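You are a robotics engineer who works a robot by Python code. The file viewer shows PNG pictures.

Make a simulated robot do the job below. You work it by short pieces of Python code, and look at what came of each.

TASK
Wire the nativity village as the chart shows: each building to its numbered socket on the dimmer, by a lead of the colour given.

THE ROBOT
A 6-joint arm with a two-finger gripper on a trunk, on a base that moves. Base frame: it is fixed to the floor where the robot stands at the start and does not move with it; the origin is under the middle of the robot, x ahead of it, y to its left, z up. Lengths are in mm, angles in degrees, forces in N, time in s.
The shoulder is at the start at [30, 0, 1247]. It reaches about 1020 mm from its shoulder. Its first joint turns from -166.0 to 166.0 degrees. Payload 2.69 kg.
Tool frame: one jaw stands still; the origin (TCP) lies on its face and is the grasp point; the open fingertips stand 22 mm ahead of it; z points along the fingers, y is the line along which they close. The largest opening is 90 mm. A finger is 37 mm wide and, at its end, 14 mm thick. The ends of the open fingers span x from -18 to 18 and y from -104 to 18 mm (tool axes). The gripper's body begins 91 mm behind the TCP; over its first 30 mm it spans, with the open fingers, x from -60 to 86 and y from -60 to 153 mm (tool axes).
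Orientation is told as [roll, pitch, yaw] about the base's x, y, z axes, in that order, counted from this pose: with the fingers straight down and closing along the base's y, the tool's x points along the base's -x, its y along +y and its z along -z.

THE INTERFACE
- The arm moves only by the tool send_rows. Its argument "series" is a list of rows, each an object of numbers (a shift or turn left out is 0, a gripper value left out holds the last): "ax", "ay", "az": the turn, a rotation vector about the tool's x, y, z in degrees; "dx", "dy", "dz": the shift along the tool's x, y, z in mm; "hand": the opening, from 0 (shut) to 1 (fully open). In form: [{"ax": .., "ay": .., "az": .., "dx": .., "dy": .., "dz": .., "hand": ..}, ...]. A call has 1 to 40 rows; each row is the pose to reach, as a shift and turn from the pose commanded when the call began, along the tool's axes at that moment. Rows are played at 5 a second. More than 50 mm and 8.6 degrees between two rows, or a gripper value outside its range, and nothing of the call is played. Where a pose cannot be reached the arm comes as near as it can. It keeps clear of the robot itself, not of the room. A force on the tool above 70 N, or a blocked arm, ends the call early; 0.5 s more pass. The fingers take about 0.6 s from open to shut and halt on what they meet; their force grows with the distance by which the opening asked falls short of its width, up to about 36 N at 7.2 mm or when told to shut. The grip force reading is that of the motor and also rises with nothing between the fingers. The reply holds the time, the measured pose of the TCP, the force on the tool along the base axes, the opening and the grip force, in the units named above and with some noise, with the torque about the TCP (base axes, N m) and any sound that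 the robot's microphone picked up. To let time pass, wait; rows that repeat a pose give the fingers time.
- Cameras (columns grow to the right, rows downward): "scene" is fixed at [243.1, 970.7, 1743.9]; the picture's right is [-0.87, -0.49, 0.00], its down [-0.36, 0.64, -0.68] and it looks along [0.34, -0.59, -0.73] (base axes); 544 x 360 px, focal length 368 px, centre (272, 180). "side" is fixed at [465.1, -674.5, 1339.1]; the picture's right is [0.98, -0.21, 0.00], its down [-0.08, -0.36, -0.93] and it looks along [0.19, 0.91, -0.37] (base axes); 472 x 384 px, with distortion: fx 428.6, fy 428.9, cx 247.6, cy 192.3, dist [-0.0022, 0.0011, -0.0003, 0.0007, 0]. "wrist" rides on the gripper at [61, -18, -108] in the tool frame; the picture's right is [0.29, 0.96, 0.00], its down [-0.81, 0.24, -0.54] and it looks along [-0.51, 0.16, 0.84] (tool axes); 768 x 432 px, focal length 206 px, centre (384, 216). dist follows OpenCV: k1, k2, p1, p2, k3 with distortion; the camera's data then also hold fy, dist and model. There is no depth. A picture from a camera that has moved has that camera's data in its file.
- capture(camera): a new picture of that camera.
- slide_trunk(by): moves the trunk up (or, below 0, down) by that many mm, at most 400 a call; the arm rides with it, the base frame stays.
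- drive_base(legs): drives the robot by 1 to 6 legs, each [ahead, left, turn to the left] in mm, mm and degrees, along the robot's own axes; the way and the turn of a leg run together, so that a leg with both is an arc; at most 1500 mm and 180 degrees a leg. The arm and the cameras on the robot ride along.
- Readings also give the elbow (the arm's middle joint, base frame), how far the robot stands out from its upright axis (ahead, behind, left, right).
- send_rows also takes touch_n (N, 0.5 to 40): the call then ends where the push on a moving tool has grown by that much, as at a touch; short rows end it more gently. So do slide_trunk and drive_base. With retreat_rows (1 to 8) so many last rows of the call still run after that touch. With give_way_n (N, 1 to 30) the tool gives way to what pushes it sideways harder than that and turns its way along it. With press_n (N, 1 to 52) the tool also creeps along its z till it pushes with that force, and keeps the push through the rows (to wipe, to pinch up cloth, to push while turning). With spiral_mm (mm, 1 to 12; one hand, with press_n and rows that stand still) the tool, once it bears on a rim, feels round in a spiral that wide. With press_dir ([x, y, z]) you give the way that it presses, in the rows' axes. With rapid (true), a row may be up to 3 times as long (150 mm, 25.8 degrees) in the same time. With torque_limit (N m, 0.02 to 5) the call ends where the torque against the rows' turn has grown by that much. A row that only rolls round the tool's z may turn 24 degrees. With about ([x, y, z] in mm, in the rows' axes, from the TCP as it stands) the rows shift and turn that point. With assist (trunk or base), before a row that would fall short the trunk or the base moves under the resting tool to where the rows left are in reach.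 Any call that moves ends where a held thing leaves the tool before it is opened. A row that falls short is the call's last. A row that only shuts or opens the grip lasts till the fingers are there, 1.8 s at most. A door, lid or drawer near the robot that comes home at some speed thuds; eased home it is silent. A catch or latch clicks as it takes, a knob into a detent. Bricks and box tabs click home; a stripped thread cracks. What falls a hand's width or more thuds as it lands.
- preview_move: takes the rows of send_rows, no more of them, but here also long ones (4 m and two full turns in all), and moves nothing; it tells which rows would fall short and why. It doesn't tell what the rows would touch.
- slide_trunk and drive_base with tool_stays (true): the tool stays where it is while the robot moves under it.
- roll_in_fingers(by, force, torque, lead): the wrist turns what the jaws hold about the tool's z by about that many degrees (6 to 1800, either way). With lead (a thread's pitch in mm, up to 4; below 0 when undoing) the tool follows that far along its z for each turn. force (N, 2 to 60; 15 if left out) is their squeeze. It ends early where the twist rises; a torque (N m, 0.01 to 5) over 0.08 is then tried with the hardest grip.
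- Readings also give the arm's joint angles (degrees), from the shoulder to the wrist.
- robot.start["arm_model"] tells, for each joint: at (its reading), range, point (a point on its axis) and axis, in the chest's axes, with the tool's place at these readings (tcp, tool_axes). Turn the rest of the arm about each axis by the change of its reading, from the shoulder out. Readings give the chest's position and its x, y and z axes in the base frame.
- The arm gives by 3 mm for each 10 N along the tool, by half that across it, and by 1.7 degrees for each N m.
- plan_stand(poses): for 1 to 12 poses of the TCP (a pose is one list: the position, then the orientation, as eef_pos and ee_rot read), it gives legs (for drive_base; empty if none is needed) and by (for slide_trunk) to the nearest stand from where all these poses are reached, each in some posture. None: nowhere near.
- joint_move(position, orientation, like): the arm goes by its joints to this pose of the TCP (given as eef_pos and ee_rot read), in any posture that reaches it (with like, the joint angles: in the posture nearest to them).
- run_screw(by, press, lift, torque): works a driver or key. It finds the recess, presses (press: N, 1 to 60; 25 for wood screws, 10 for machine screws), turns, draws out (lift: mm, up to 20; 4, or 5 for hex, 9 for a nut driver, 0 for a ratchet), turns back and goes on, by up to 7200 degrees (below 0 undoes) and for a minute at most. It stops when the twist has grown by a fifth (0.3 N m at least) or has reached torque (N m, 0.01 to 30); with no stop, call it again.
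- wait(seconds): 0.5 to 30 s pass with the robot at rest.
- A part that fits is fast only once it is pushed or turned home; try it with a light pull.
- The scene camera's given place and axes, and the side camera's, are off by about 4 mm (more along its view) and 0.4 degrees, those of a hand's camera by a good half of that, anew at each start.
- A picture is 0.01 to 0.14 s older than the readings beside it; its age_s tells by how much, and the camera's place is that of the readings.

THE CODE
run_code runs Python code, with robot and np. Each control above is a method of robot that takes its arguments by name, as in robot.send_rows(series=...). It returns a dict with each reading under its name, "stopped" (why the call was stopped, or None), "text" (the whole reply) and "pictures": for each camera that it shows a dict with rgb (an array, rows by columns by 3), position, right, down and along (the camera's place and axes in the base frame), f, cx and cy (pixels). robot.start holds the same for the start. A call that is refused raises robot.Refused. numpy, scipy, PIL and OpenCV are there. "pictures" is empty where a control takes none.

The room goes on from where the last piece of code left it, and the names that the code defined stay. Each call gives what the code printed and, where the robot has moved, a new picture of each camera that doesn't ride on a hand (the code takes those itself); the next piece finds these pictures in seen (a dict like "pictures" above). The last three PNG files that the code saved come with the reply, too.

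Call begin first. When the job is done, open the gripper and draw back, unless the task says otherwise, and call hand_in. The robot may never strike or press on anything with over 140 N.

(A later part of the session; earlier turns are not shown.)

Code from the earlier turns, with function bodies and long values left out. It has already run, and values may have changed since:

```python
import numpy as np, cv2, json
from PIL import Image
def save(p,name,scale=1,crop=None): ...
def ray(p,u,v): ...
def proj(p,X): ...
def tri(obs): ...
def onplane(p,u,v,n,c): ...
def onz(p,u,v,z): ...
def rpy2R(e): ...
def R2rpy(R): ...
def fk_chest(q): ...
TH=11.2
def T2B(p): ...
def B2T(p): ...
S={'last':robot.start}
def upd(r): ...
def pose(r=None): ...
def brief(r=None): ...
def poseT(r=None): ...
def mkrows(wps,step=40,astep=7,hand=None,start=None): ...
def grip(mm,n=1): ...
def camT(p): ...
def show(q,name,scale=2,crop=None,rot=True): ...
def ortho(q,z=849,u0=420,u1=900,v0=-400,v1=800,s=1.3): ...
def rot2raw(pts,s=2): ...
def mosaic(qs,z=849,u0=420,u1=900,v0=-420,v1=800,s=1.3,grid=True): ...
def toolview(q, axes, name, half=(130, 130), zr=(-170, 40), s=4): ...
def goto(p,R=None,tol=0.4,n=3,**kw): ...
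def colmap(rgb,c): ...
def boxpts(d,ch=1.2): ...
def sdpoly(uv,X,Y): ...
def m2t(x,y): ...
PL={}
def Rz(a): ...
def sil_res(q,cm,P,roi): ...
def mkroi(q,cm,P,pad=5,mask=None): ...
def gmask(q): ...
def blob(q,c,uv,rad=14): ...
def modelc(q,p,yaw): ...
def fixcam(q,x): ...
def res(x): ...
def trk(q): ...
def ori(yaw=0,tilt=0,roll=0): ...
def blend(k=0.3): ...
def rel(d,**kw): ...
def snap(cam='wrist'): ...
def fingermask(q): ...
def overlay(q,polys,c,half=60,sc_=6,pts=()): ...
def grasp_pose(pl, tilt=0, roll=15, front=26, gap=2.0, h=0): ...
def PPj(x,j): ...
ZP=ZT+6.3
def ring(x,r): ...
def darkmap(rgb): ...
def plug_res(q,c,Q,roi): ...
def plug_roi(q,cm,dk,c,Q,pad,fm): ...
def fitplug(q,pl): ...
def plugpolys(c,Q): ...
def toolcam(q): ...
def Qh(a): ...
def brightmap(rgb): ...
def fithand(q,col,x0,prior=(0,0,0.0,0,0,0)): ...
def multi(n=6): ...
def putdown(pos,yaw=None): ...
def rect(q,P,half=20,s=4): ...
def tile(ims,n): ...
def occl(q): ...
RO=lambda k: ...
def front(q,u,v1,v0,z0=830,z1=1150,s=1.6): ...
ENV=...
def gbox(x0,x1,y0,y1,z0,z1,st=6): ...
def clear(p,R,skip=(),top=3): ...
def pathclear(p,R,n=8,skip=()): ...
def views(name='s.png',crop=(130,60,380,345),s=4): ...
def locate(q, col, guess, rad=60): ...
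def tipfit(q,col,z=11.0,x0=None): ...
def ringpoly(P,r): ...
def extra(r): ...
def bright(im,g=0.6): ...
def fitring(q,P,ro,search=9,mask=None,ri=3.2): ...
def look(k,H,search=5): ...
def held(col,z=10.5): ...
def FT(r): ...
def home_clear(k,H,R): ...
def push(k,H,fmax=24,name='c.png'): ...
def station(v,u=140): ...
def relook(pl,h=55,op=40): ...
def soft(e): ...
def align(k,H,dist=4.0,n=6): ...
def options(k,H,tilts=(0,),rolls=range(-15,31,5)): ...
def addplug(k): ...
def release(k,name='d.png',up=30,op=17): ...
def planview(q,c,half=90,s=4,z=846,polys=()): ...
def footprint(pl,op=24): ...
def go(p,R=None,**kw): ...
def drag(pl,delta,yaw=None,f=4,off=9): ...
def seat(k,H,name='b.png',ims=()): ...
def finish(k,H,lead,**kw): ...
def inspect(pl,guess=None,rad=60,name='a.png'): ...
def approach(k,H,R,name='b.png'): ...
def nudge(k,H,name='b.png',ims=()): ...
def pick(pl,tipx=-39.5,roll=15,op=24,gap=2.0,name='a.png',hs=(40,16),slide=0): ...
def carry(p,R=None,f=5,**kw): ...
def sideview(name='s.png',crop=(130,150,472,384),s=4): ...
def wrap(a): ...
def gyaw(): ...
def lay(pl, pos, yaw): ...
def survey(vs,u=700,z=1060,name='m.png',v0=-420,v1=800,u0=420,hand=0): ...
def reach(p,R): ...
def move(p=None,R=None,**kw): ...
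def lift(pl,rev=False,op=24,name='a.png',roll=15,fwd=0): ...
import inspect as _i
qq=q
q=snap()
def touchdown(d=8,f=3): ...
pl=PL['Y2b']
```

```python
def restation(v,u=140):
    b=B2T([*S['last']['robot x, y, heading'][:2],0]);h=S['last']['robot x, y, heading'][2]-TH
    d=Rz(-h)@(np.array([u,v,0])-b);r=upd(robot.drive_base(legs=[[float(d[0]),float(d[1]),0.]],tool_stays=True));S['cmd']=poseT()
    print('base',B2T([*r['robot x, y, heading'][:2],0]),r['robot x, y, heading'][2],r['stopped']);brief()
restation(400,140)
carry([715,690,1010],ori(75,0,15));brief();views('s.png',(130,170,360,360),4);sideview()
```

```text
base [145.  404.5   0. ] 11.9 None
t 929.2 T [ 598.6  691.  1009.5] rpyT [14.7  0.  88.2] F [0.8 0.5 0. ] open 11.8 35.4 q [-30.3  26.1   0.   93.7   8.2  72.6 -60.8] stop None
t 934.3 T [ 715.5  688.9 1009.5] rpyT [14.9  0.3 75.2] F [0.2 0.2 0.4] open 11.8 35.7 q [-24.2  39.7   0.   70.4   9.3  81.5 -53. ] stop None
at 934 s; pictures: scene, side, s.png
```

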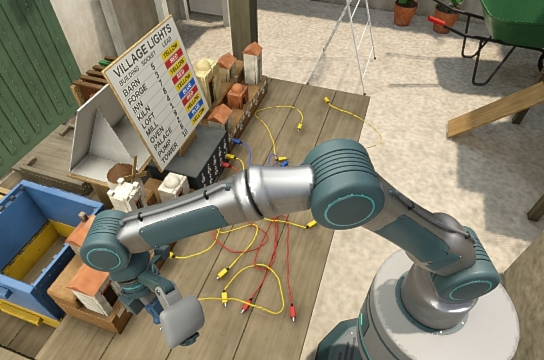

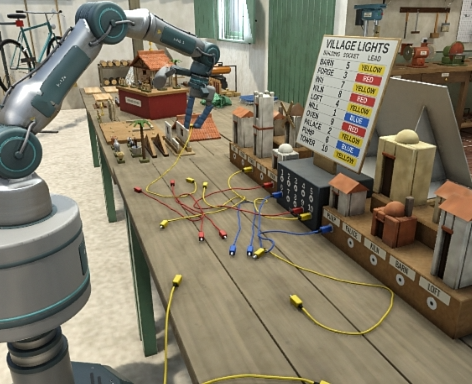

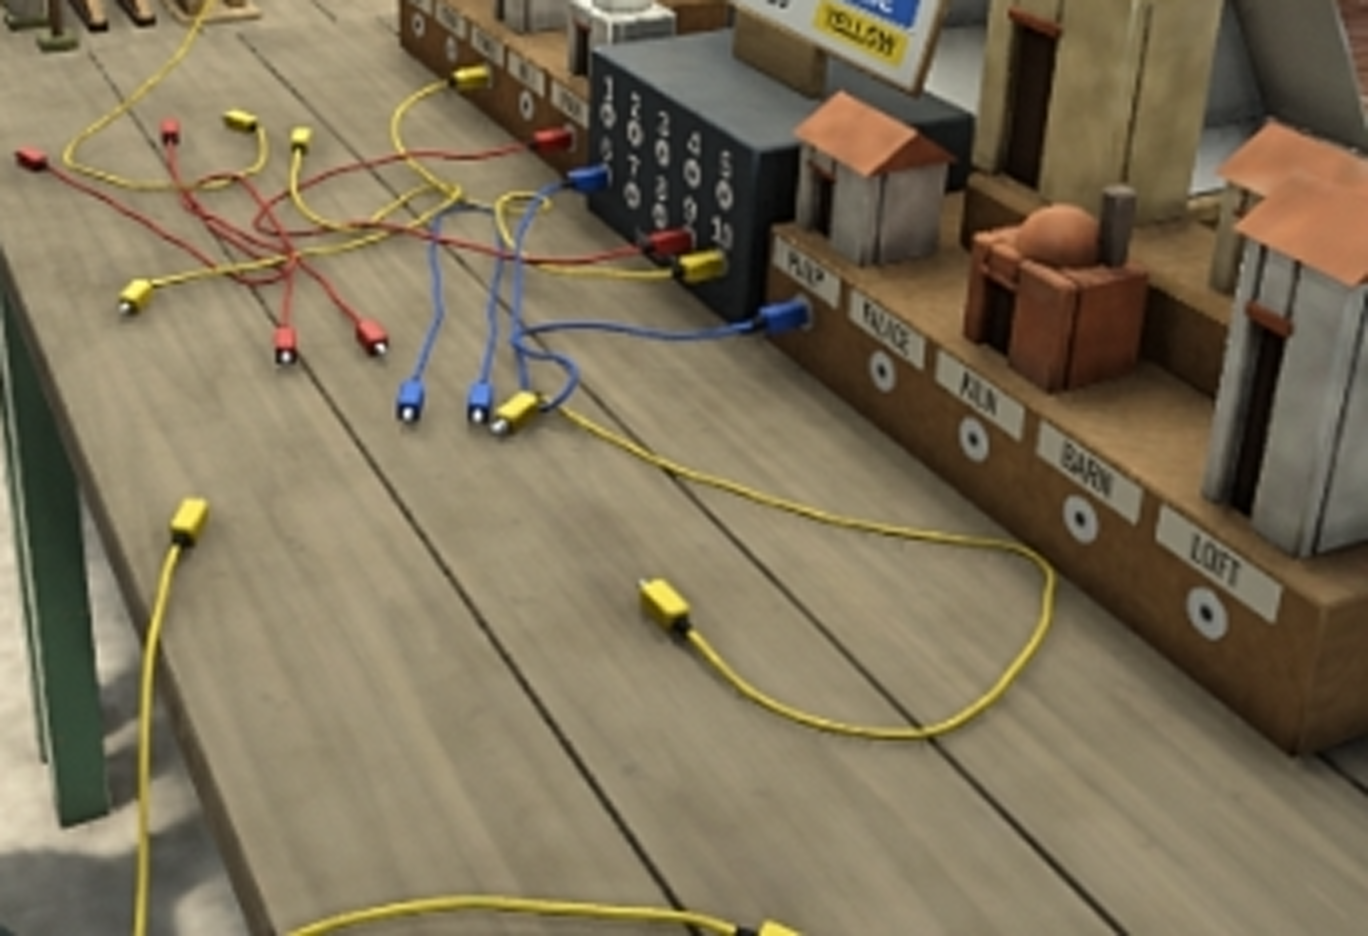

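```python
views('s.png',(150,190,340,350),6);q=snap();show(q,'b.png',1.5)
```

```text
at 934 s; pictures: s.png, b.png
```

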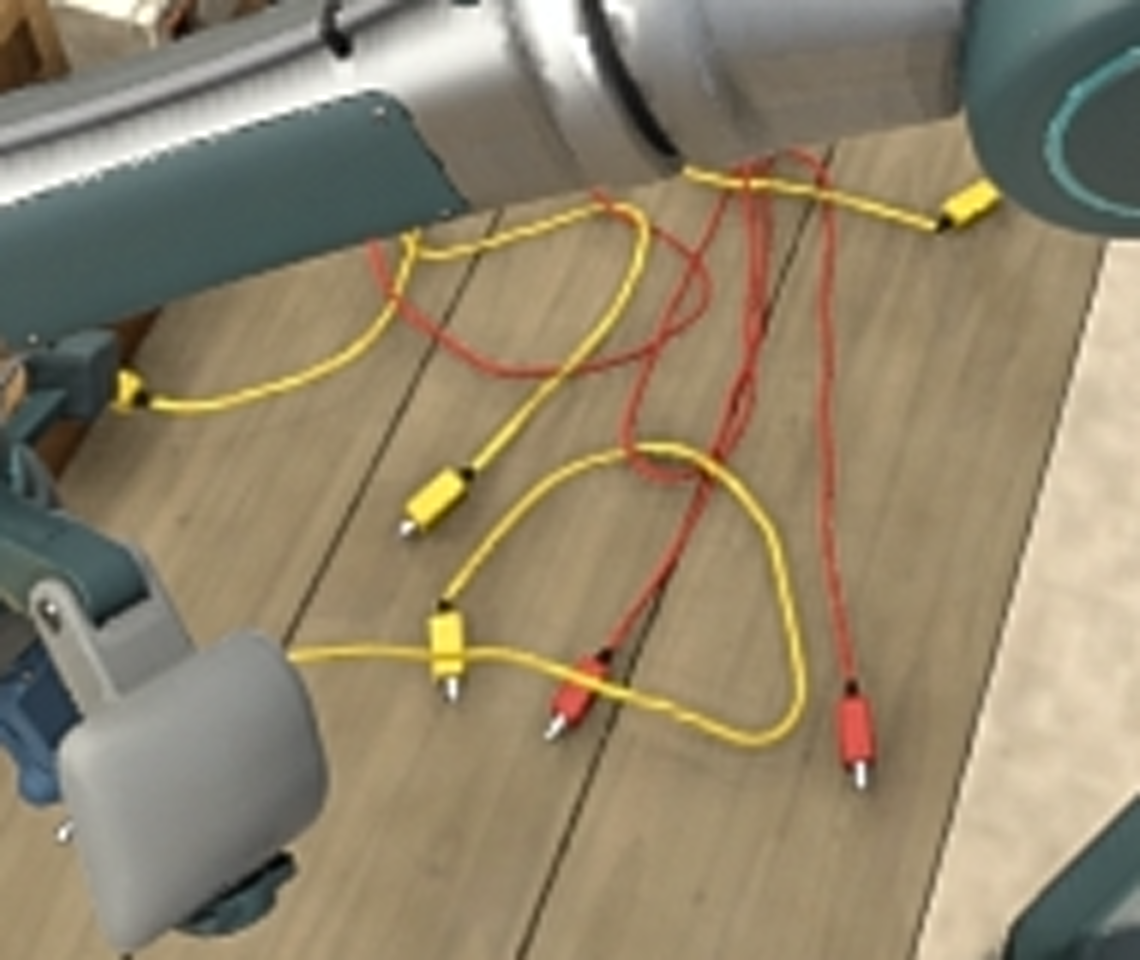

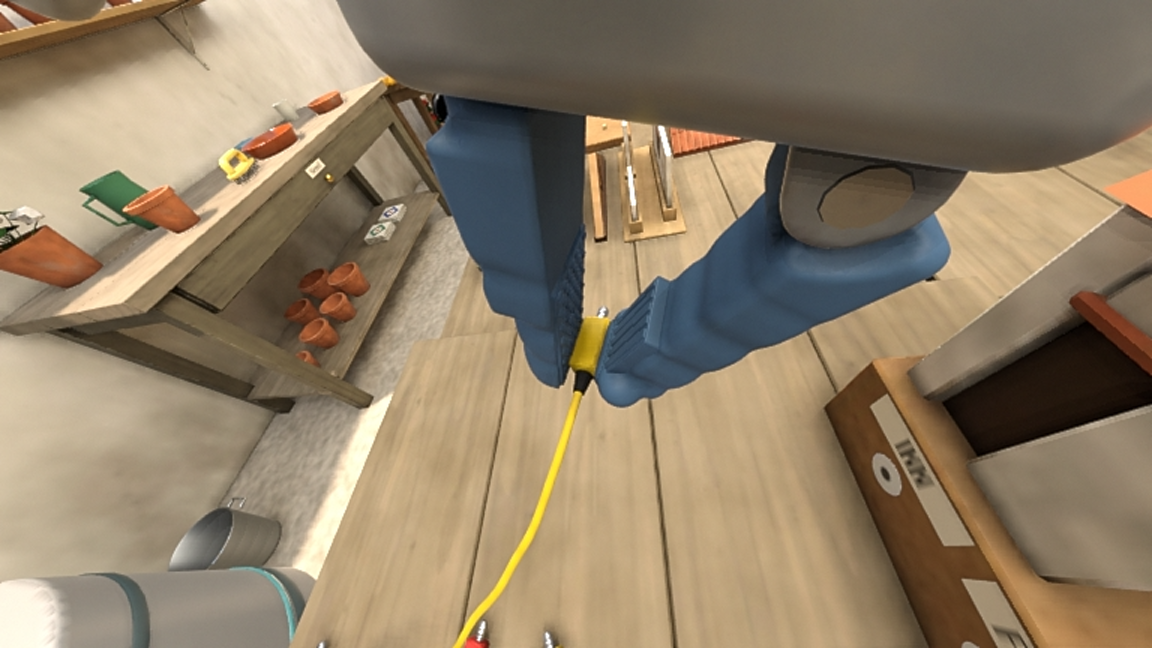

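```python
ENV['figs']=[440,680,845,1300,842,1060];ENV['figs2']=[680,900,915,1300,842,1000]
restation(500,140)
carry([720,700,1100],ori(65,0,15));views('s.png',(150,190,340,350),5)
carry([755,750,1020]);views('s2.png',(150,190,340,350),5);brief()
```

```text
base [138.3 492.6   0. ] 11.5 None
t 936.9 T [ 714.7  688.6 1010.5] rpyT [14.9  0.2 75.2] F [0.  0.  0.4] open 11.8 35.8 q [-16.   35.2   0.   78.3   7.6  79.3 -61.1] stop None
t 945.6 T [ 756.   749.8 1017.9] rpyT [14.9 -0.2 65.1] F [-0.4  0.5 -0.2] open 11.8 35.7 q [-19.2  42.6   0.   63.8  10.6  84.2 -47.6] stop None
at 946 s; pictures: scene, side, s.png, s2.png
```

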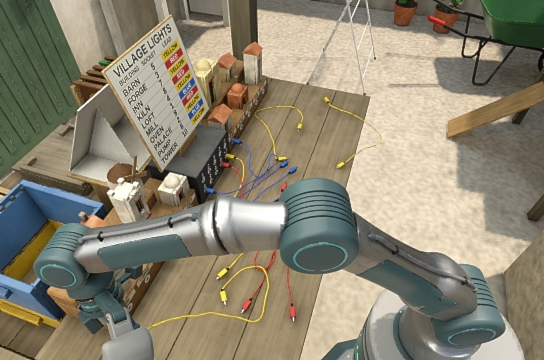

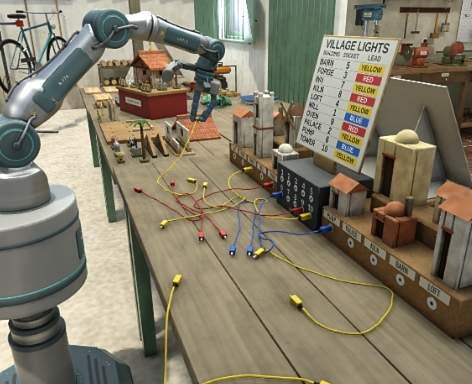

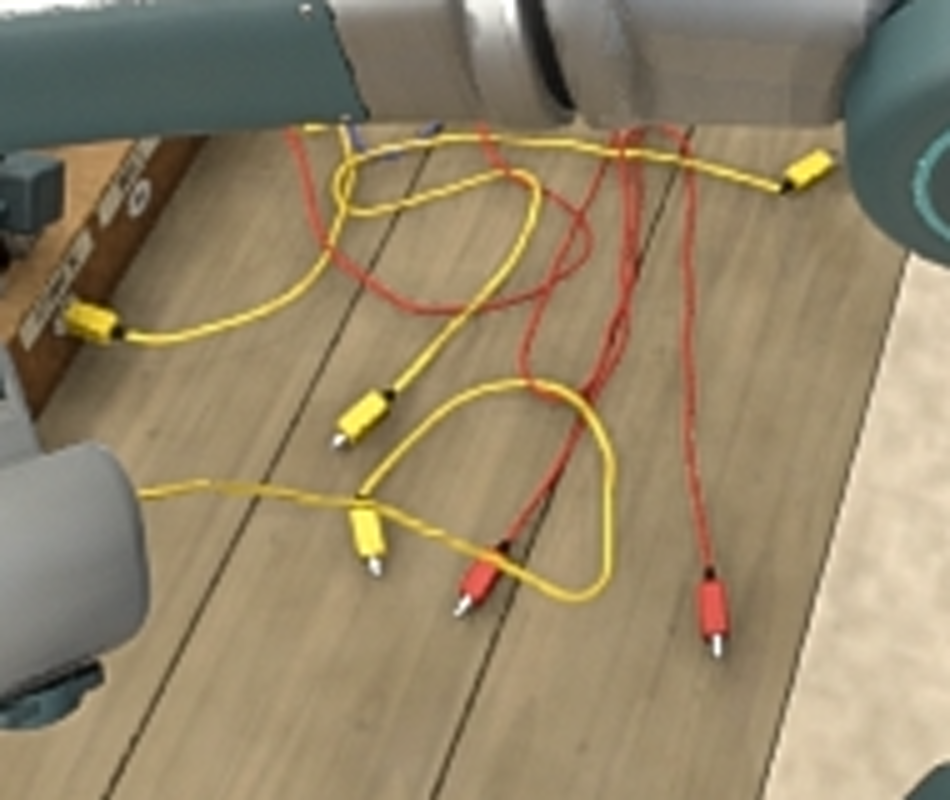

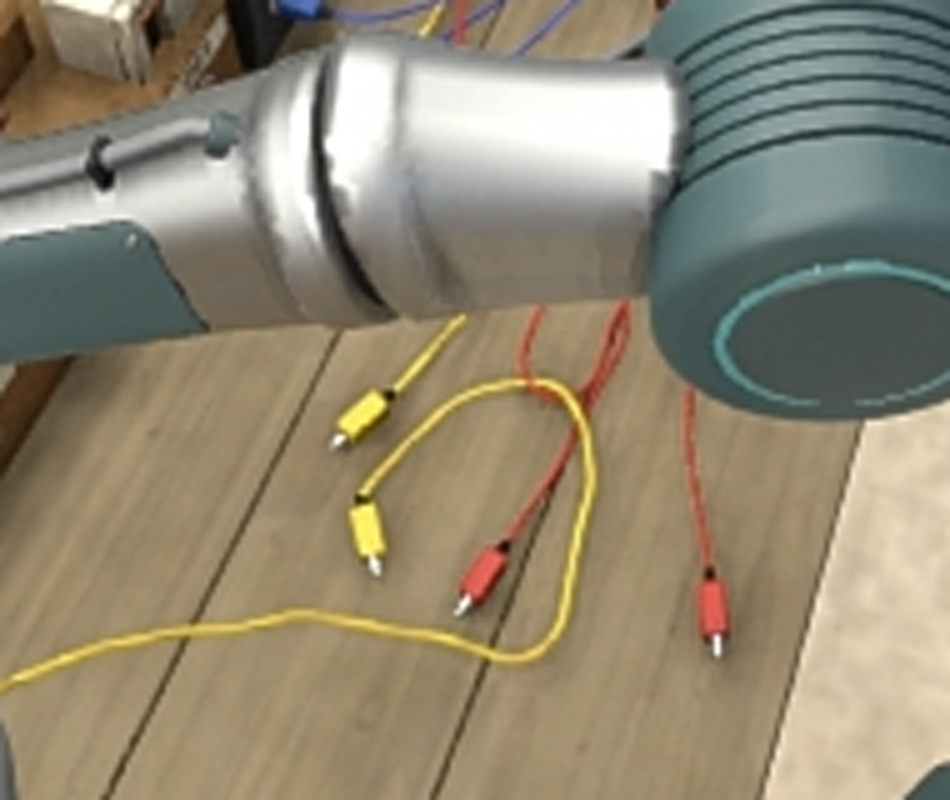

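```python
carry([740,700,1130]);views('s.png',(150,190,340,350),5)
carry([750,670,1180]);views('s2.png',(150,190,340,350),5);brief();sideview('s3.png') if 'name' in str(_i.signature(sideview)) else None
```

```text
t 954.6 T [ 749.9  671.9 1181.9] rpyT [14.9 -0.2 65.1] F [ 0.4 -0.3 -1.2] open 11.8 36.0 q [-12.9  37.1   0.   48.6   9.7 105.6 -50.2] stop None
at 955 s; pictures: scene, side, s.png, s2.png, s3.png
```

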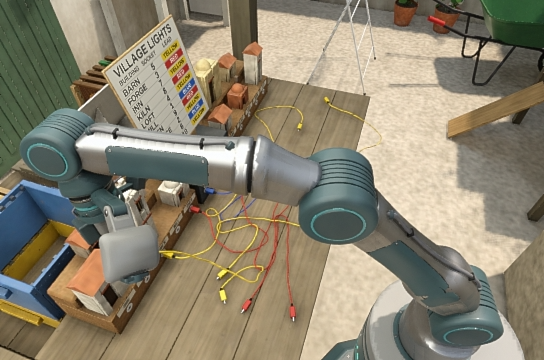

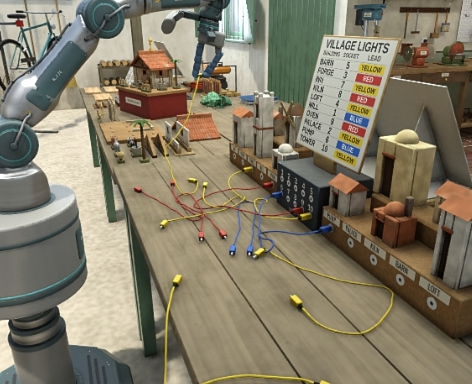

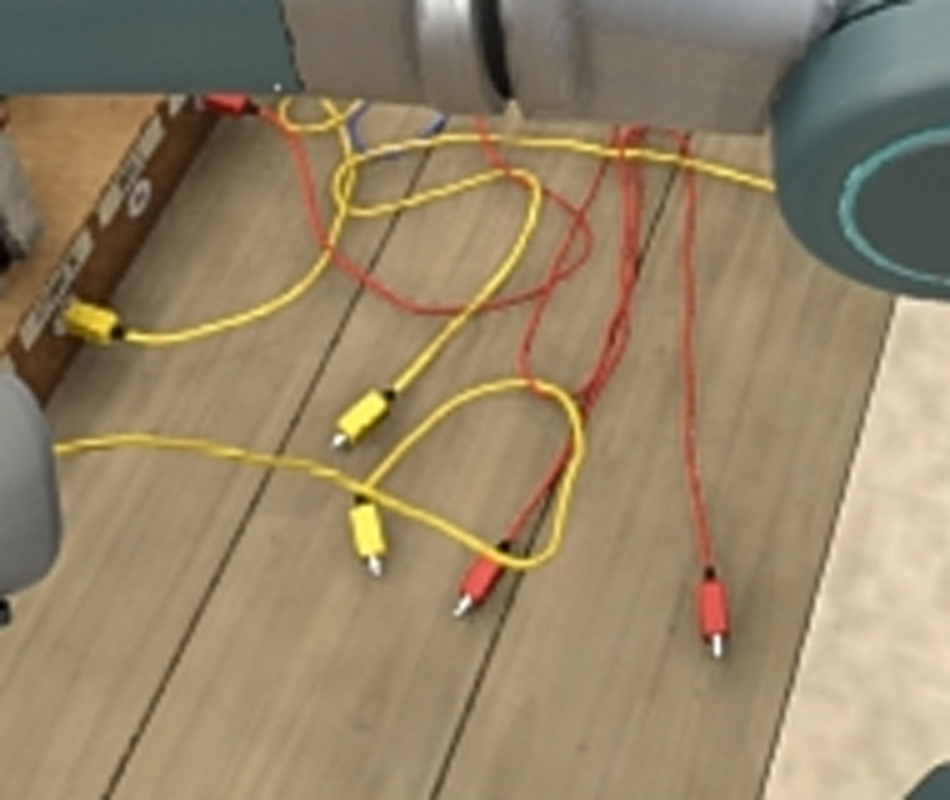

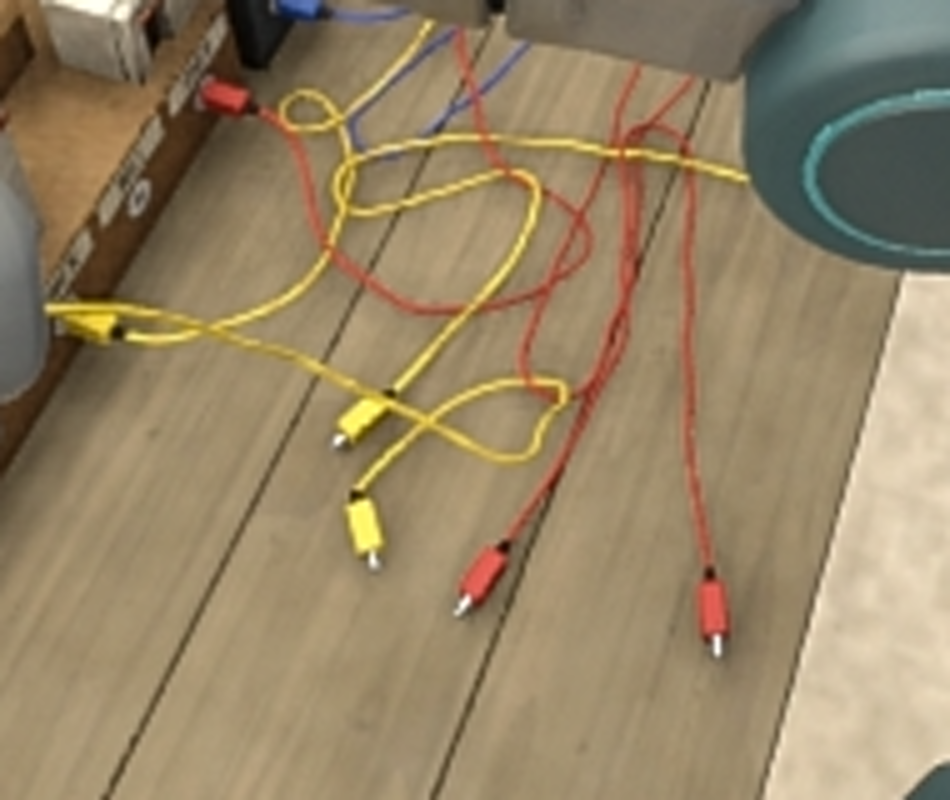

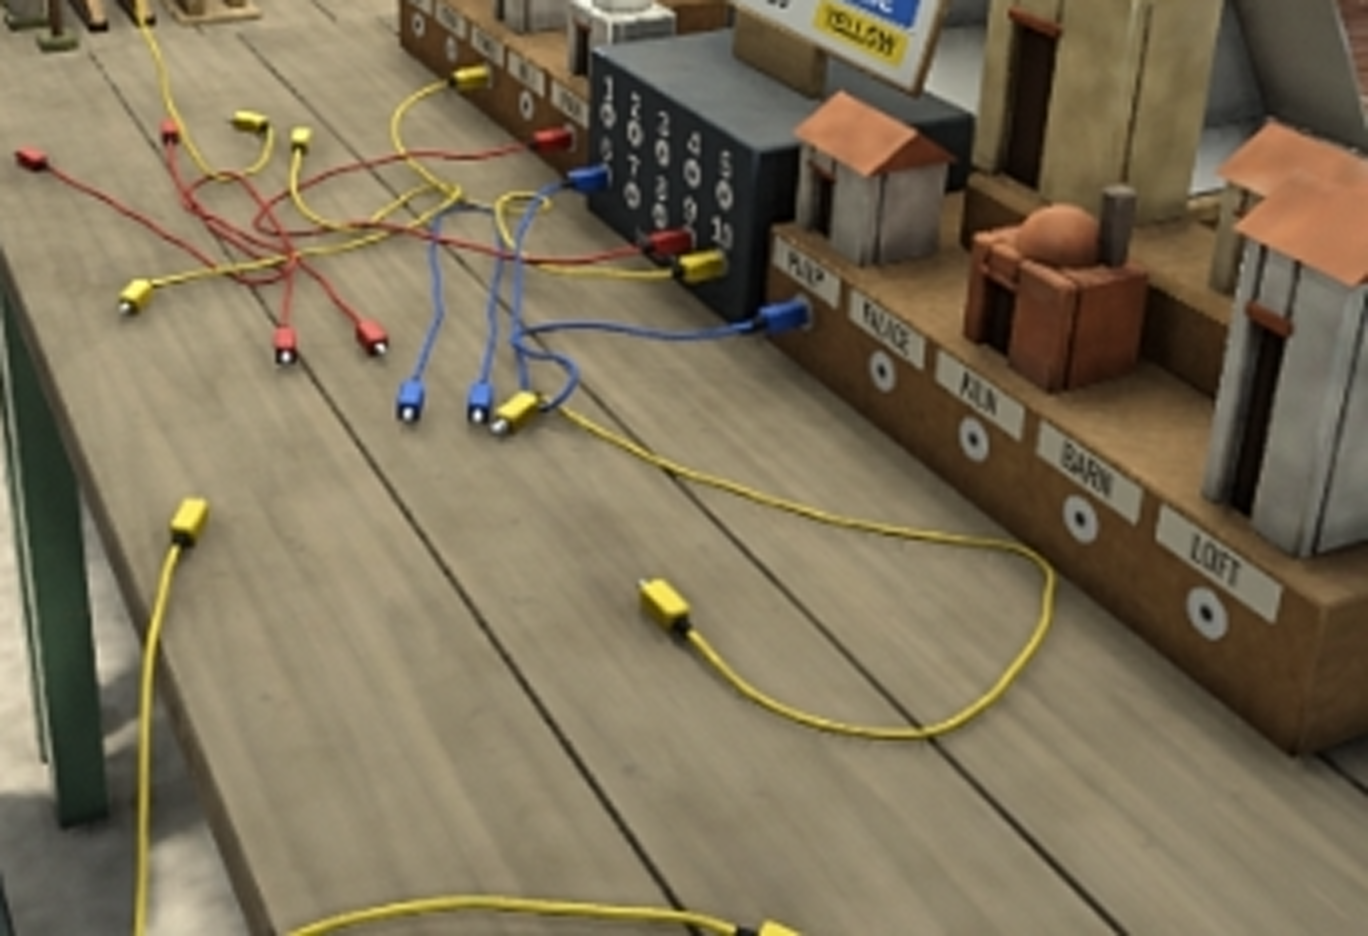

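```python
carry([765,735,1090]);carry([785,785,980]);views('s.png',(120,190,310,350),5)
lay(PL['Y2b'],[795,795],62)
go([720,680,1000],ori(30,0,0),hand=0)
survey([(680,560)],z=1060,v0=200,v1=860)
```

```text
Traceback (most recent call last):
  File "code94", line 2, in <module>
    lay(PL['Y2b'],[795,795],62)
    ~~~^^^^^^^^^^^^^^^^^^^^^^^^
  File "code75", line 28, in lay
    carry([p[0],p[1],max(880,S['cmd'][0][2])],R);move([p[0],p[1],874],step=15);move([p[0],p[1],855],step=1.5,touch_n=3);z=poseT()[0][2]
                                                 ~~~~^^^^^^^^^^^^^^^^^^^^^^^^^
  File "code76", line 11, in move
    r=_mv(p,R,**kw)
  File "code29", line 11, in move
    if c[0]<margin: raise RuntimeError('clearance %s at %s'%(c,p))
                    ^^^^^^^^^^^^^^^^^^^^^^^^^^^^^^^^^^^^^^^^^^^^^^
RuntimeError: clearance (0.3, 'big', 'figs') at [790.7 797.3 874. ]
at 966 s; pictures: scene, side, s.png
```

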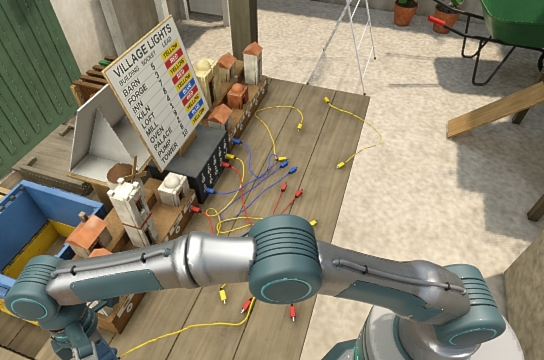

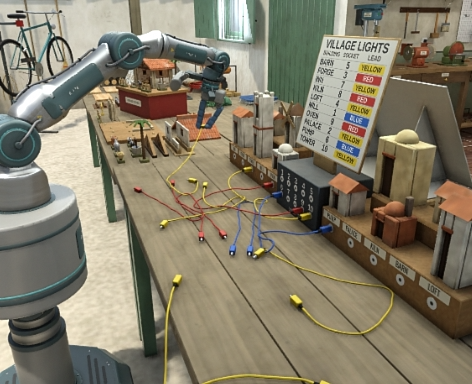

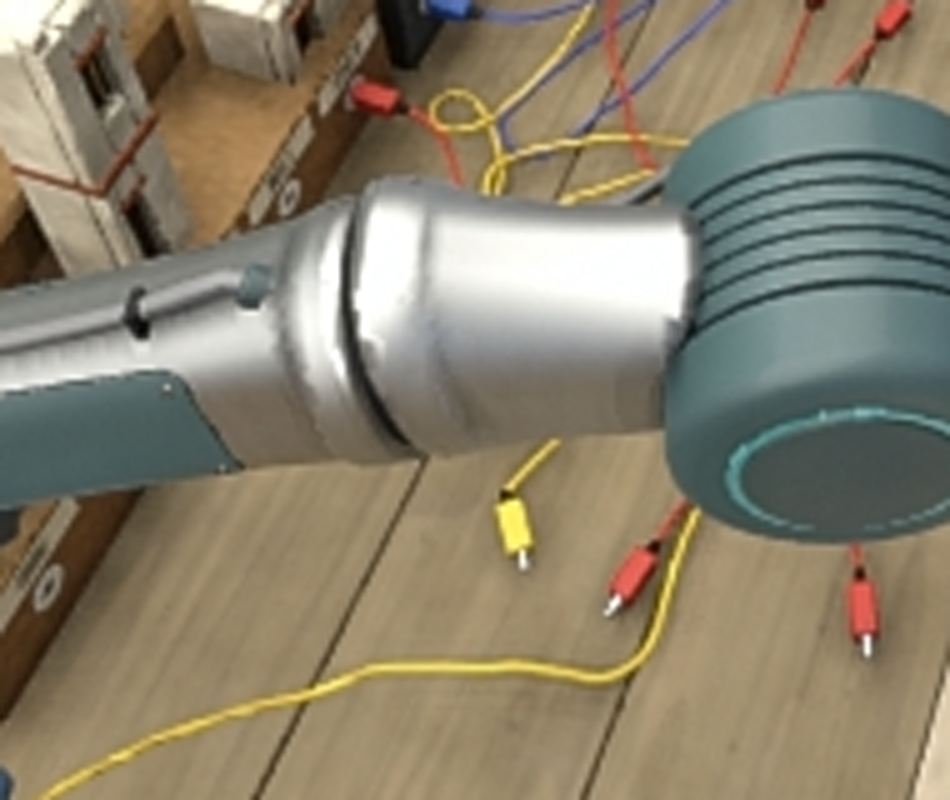

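```python
brief()
carry([775,730,1090],ori(62,0,8));carry([775,650,1170]);carry([812,600,1150]);views('s.png',(120,190,340,350),5)
carry([815,625,1090]);views('s2.png',(120,190,340,350),5);sideview('s3.png');brief()
```

```text
t 966.1 T [791.2 797.5 978.9] rpyT [15.   0.2 62. ] F [-0.5 -0.8  1.4] open 11.8 36.2 q [-21.7  53.4   0.   49.6  11.4  86.8 -41.6] stop None
t 983.2 T [ 814.3  624.7 1089.6] rpyT [ 8.   0.3 62. ] F [-0.3 -0.  -0.2] open 11.8 36.0 q [ -9.2  42.    0.   53.1   4.6  91.1 -52.6] stop None
at 984 s; pictures: scene, side, s.png, s2.png, s3.png
```

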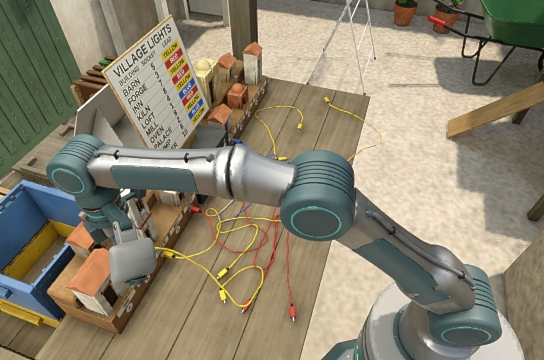

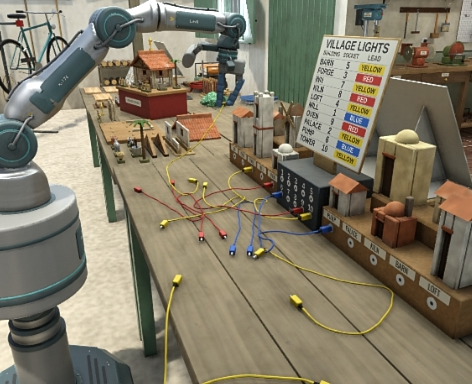

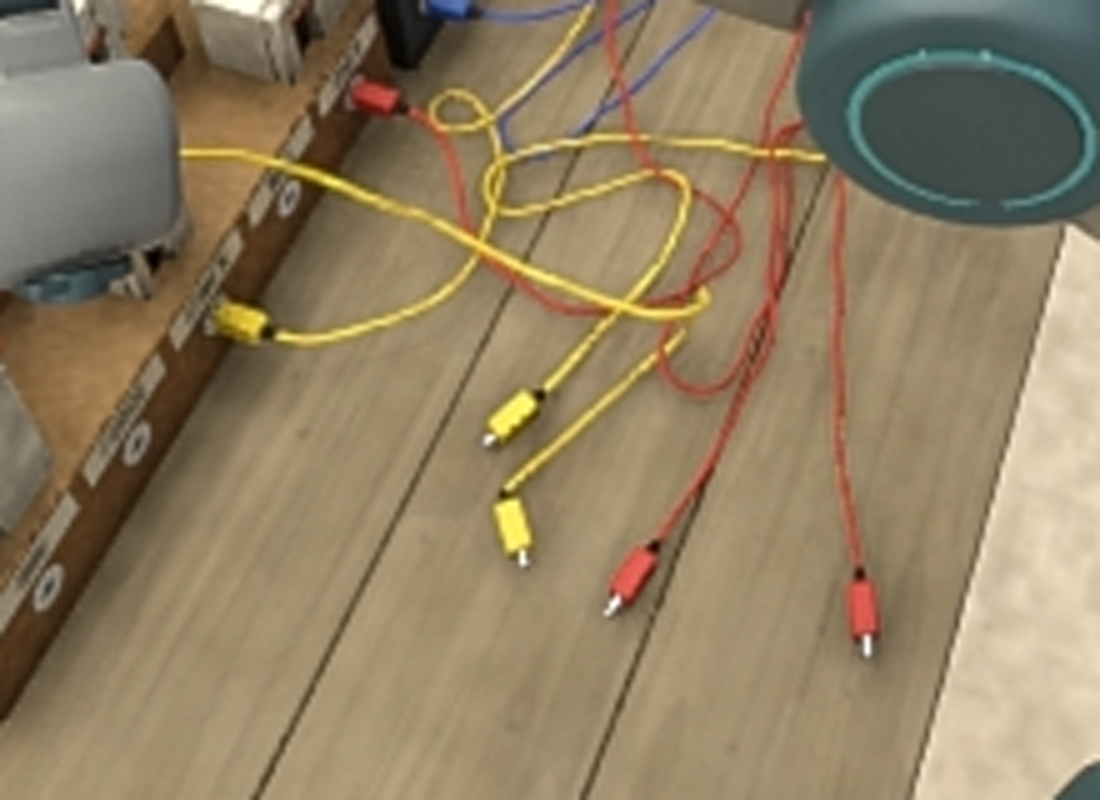

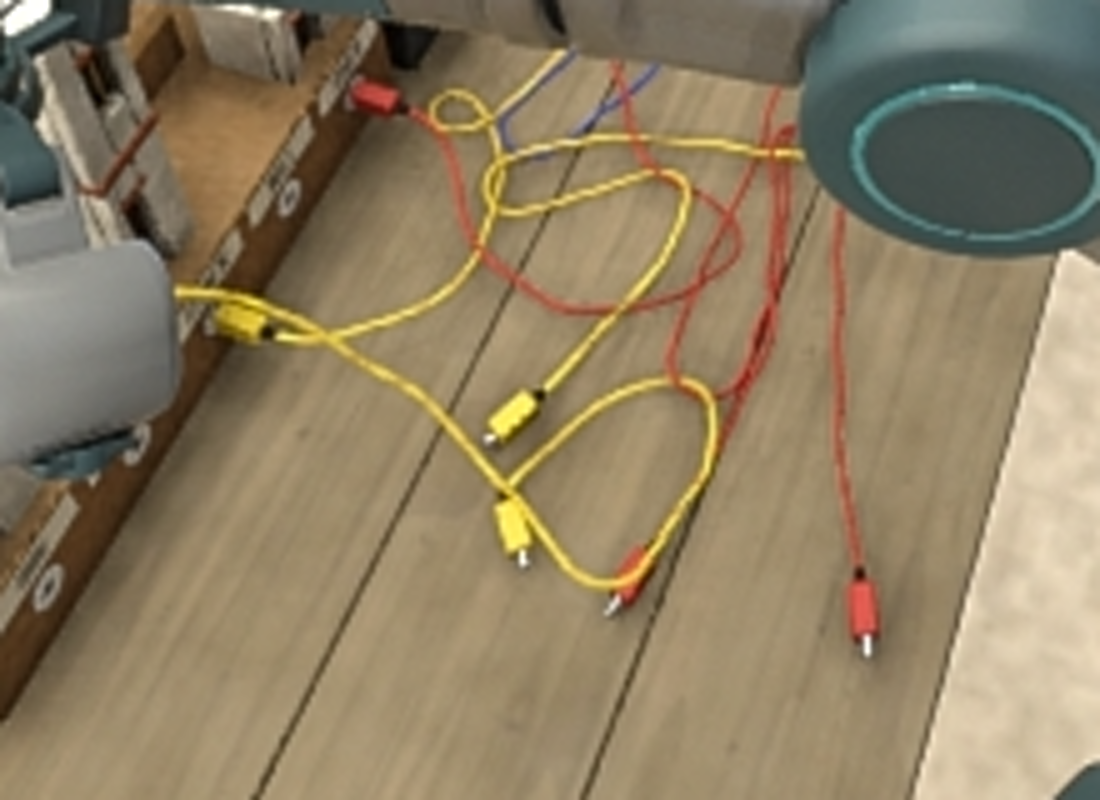

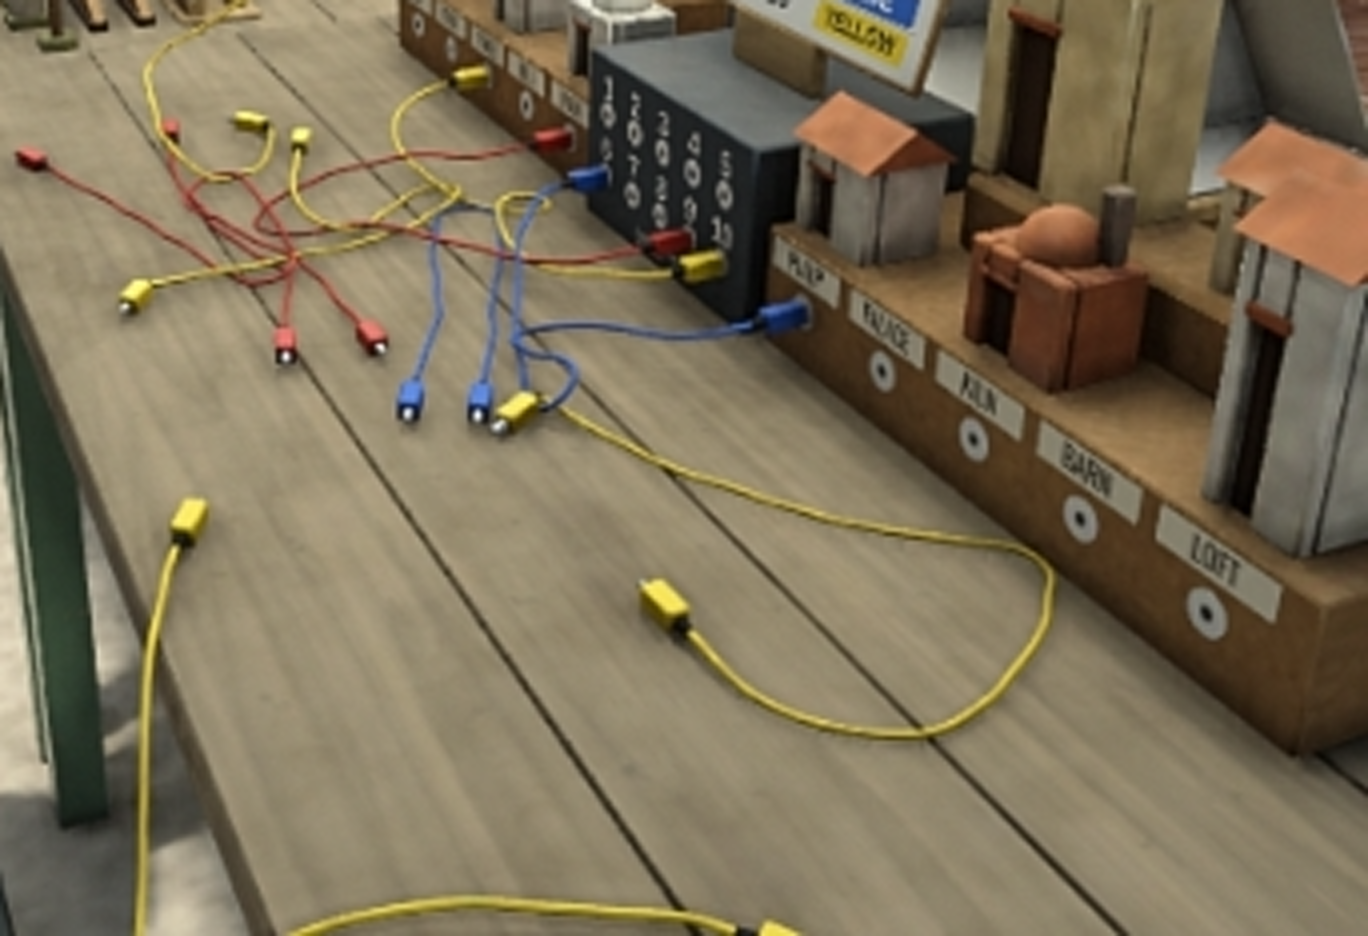

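```python
carry([820,720,1065]);views('s.png',(120,190,340,350),5)
carry([825,790,1000]);views('s2.png',(120,190,340,350),5);sideview('s3.png');brief()
```

```text
t 992.6 T [825.2 791.2 997.8] rpyT [ 7.8  0.2 62.1] F [0.4 0.3 0. ] open 11.8 35.7 q [-21.9  55.7   0.   41.1   5.9  88.1 -40.2] stop None
at 993 s; pictures: scene, side, s.png, s2.png, s3.png
```

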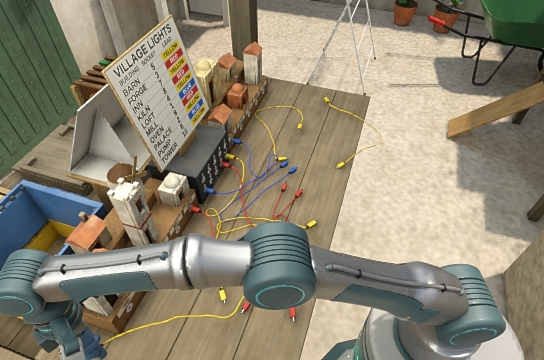

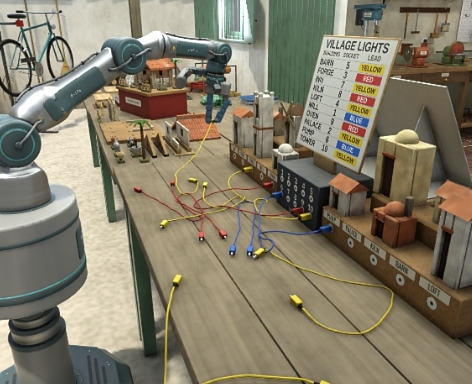

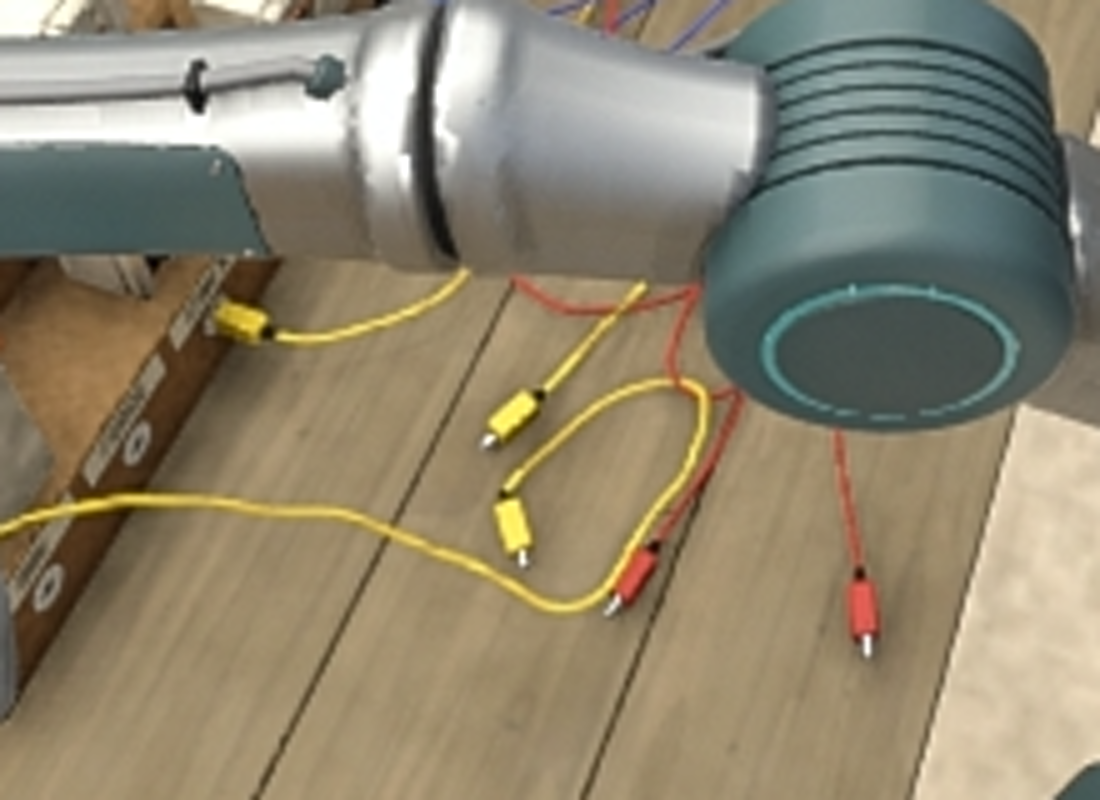

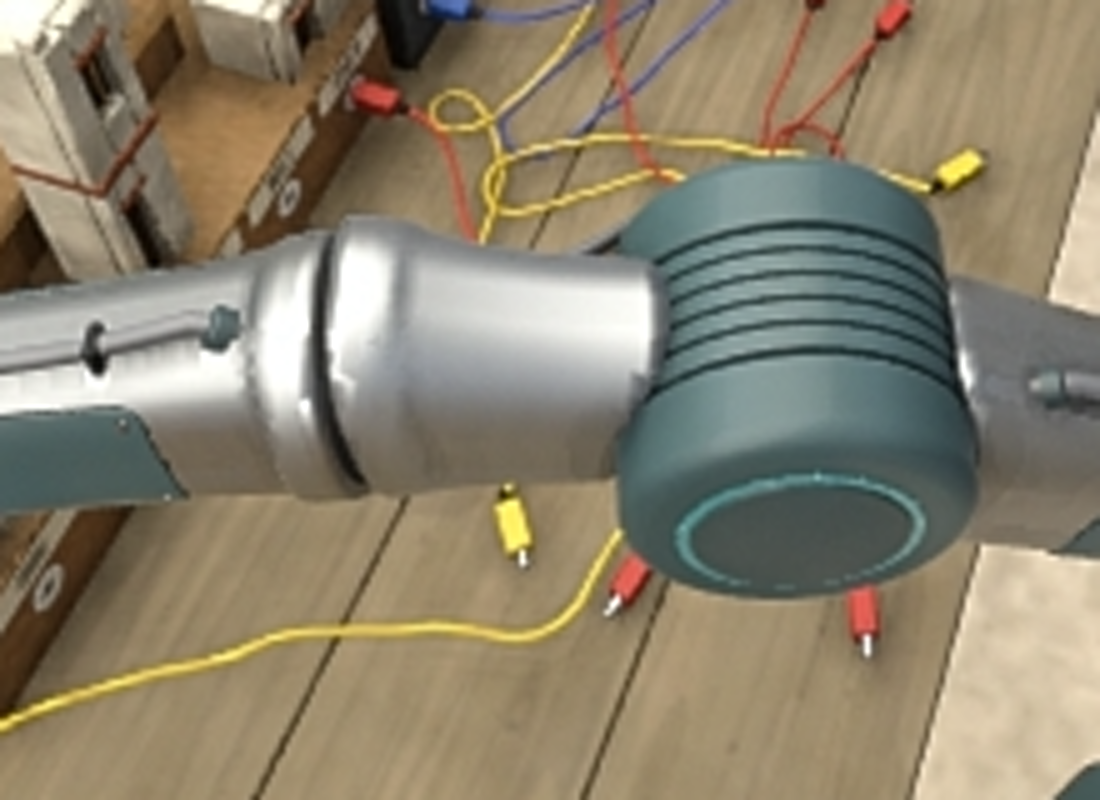

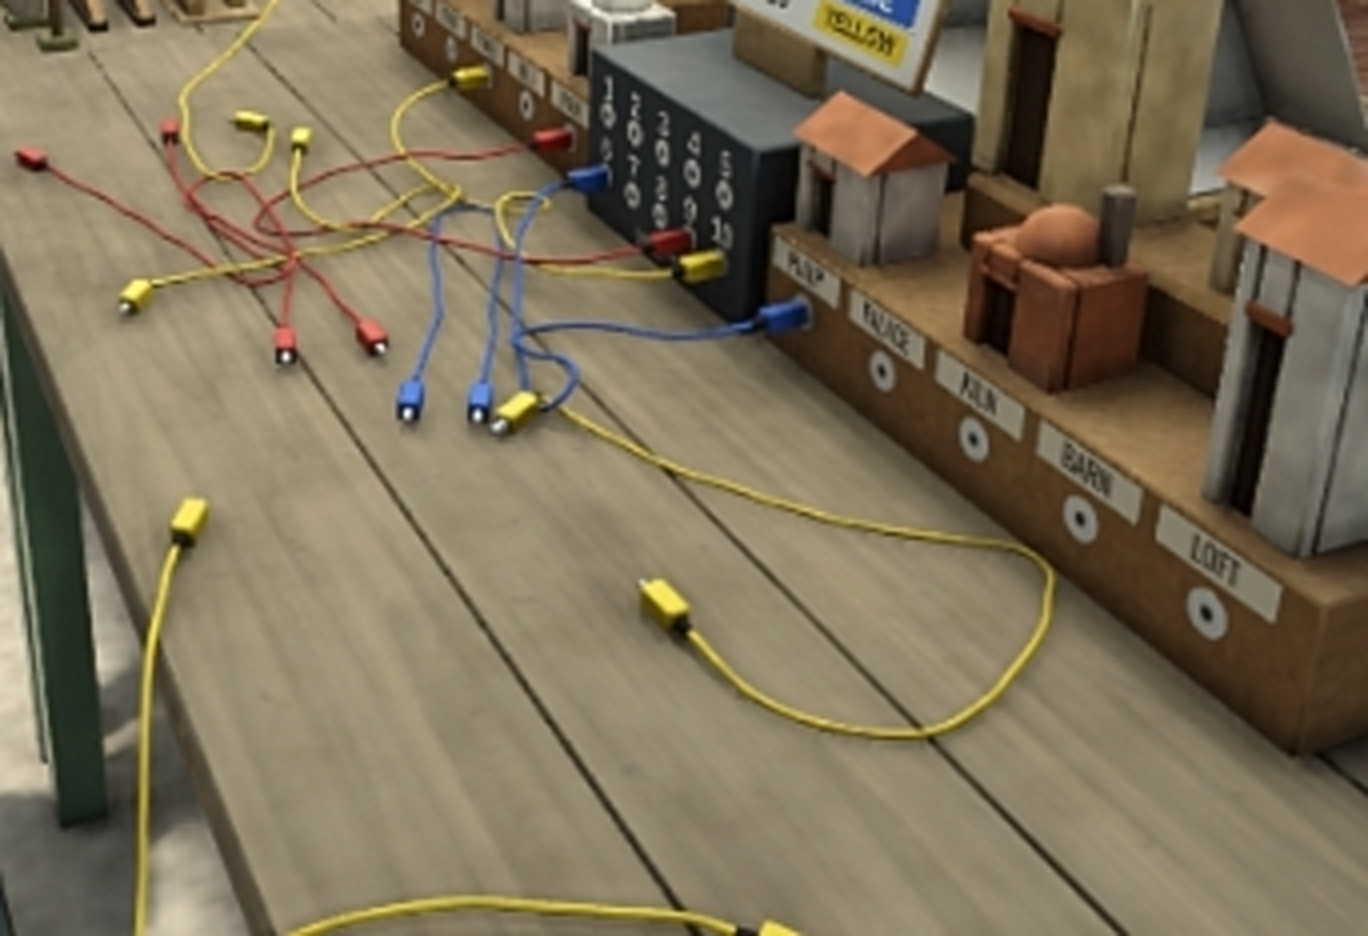

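```python
carry([824,803,930],ori(55,0,15))
lay(PL['Y2b'],[828,797],55)
go([740,720,1000],ori(30,0,0),hand=0)
survey([(680,560)],z=1060,v0=200,v1=860)
```

```text
laid at z 860.4
Traceback (most recent call last):
  File "code97", line 3, in <module>
    go([740,720,1000],ori(30,0,0),hand=0)
    ~~^^^^^^^^^^^^^^^^^^^^^^^^^^^^^^^^^^^
  File "code55", line 6, in go
    if c[0]>690: move([690,c[1],c[2]],**kw)
                 ~~~~^^^^^^^^^^^^^^^^^^^^^^
  File "code76", line 11, in move
    r=_mv(p,R,**kw)
  File "code29", line 11, in move
    if c[0]<margin: raise RuntimeError('clearance %s at %s'%(c,p))
                    ^^^^^^^^^^^^^^^^^^^^^^^^^^^^^^^^^^^^^^^^^^^^^^
RuntimeError: clearance (-32.8, 'big', 'figs') at [690.  799.  900.4]
at 1003 s; pictures: scene, side
```

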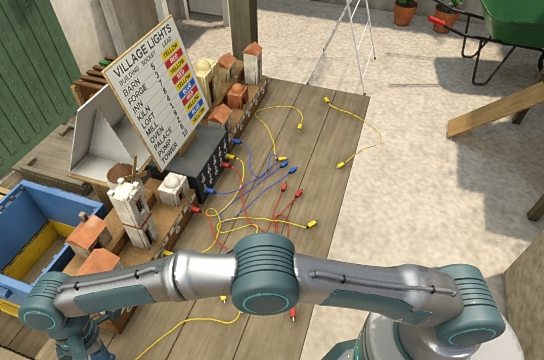

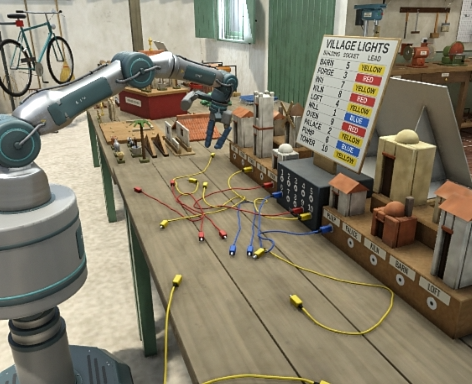

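```python
move([800,790,980],ori(55,0,8),hand=0.1);move([740,680,1040],ori(55,0,0),hand=0)
survey([(680,560)],z=1060,v0=200,v1=860)
```

```text
at 1007 s; pictures: scene, side, m.png
```

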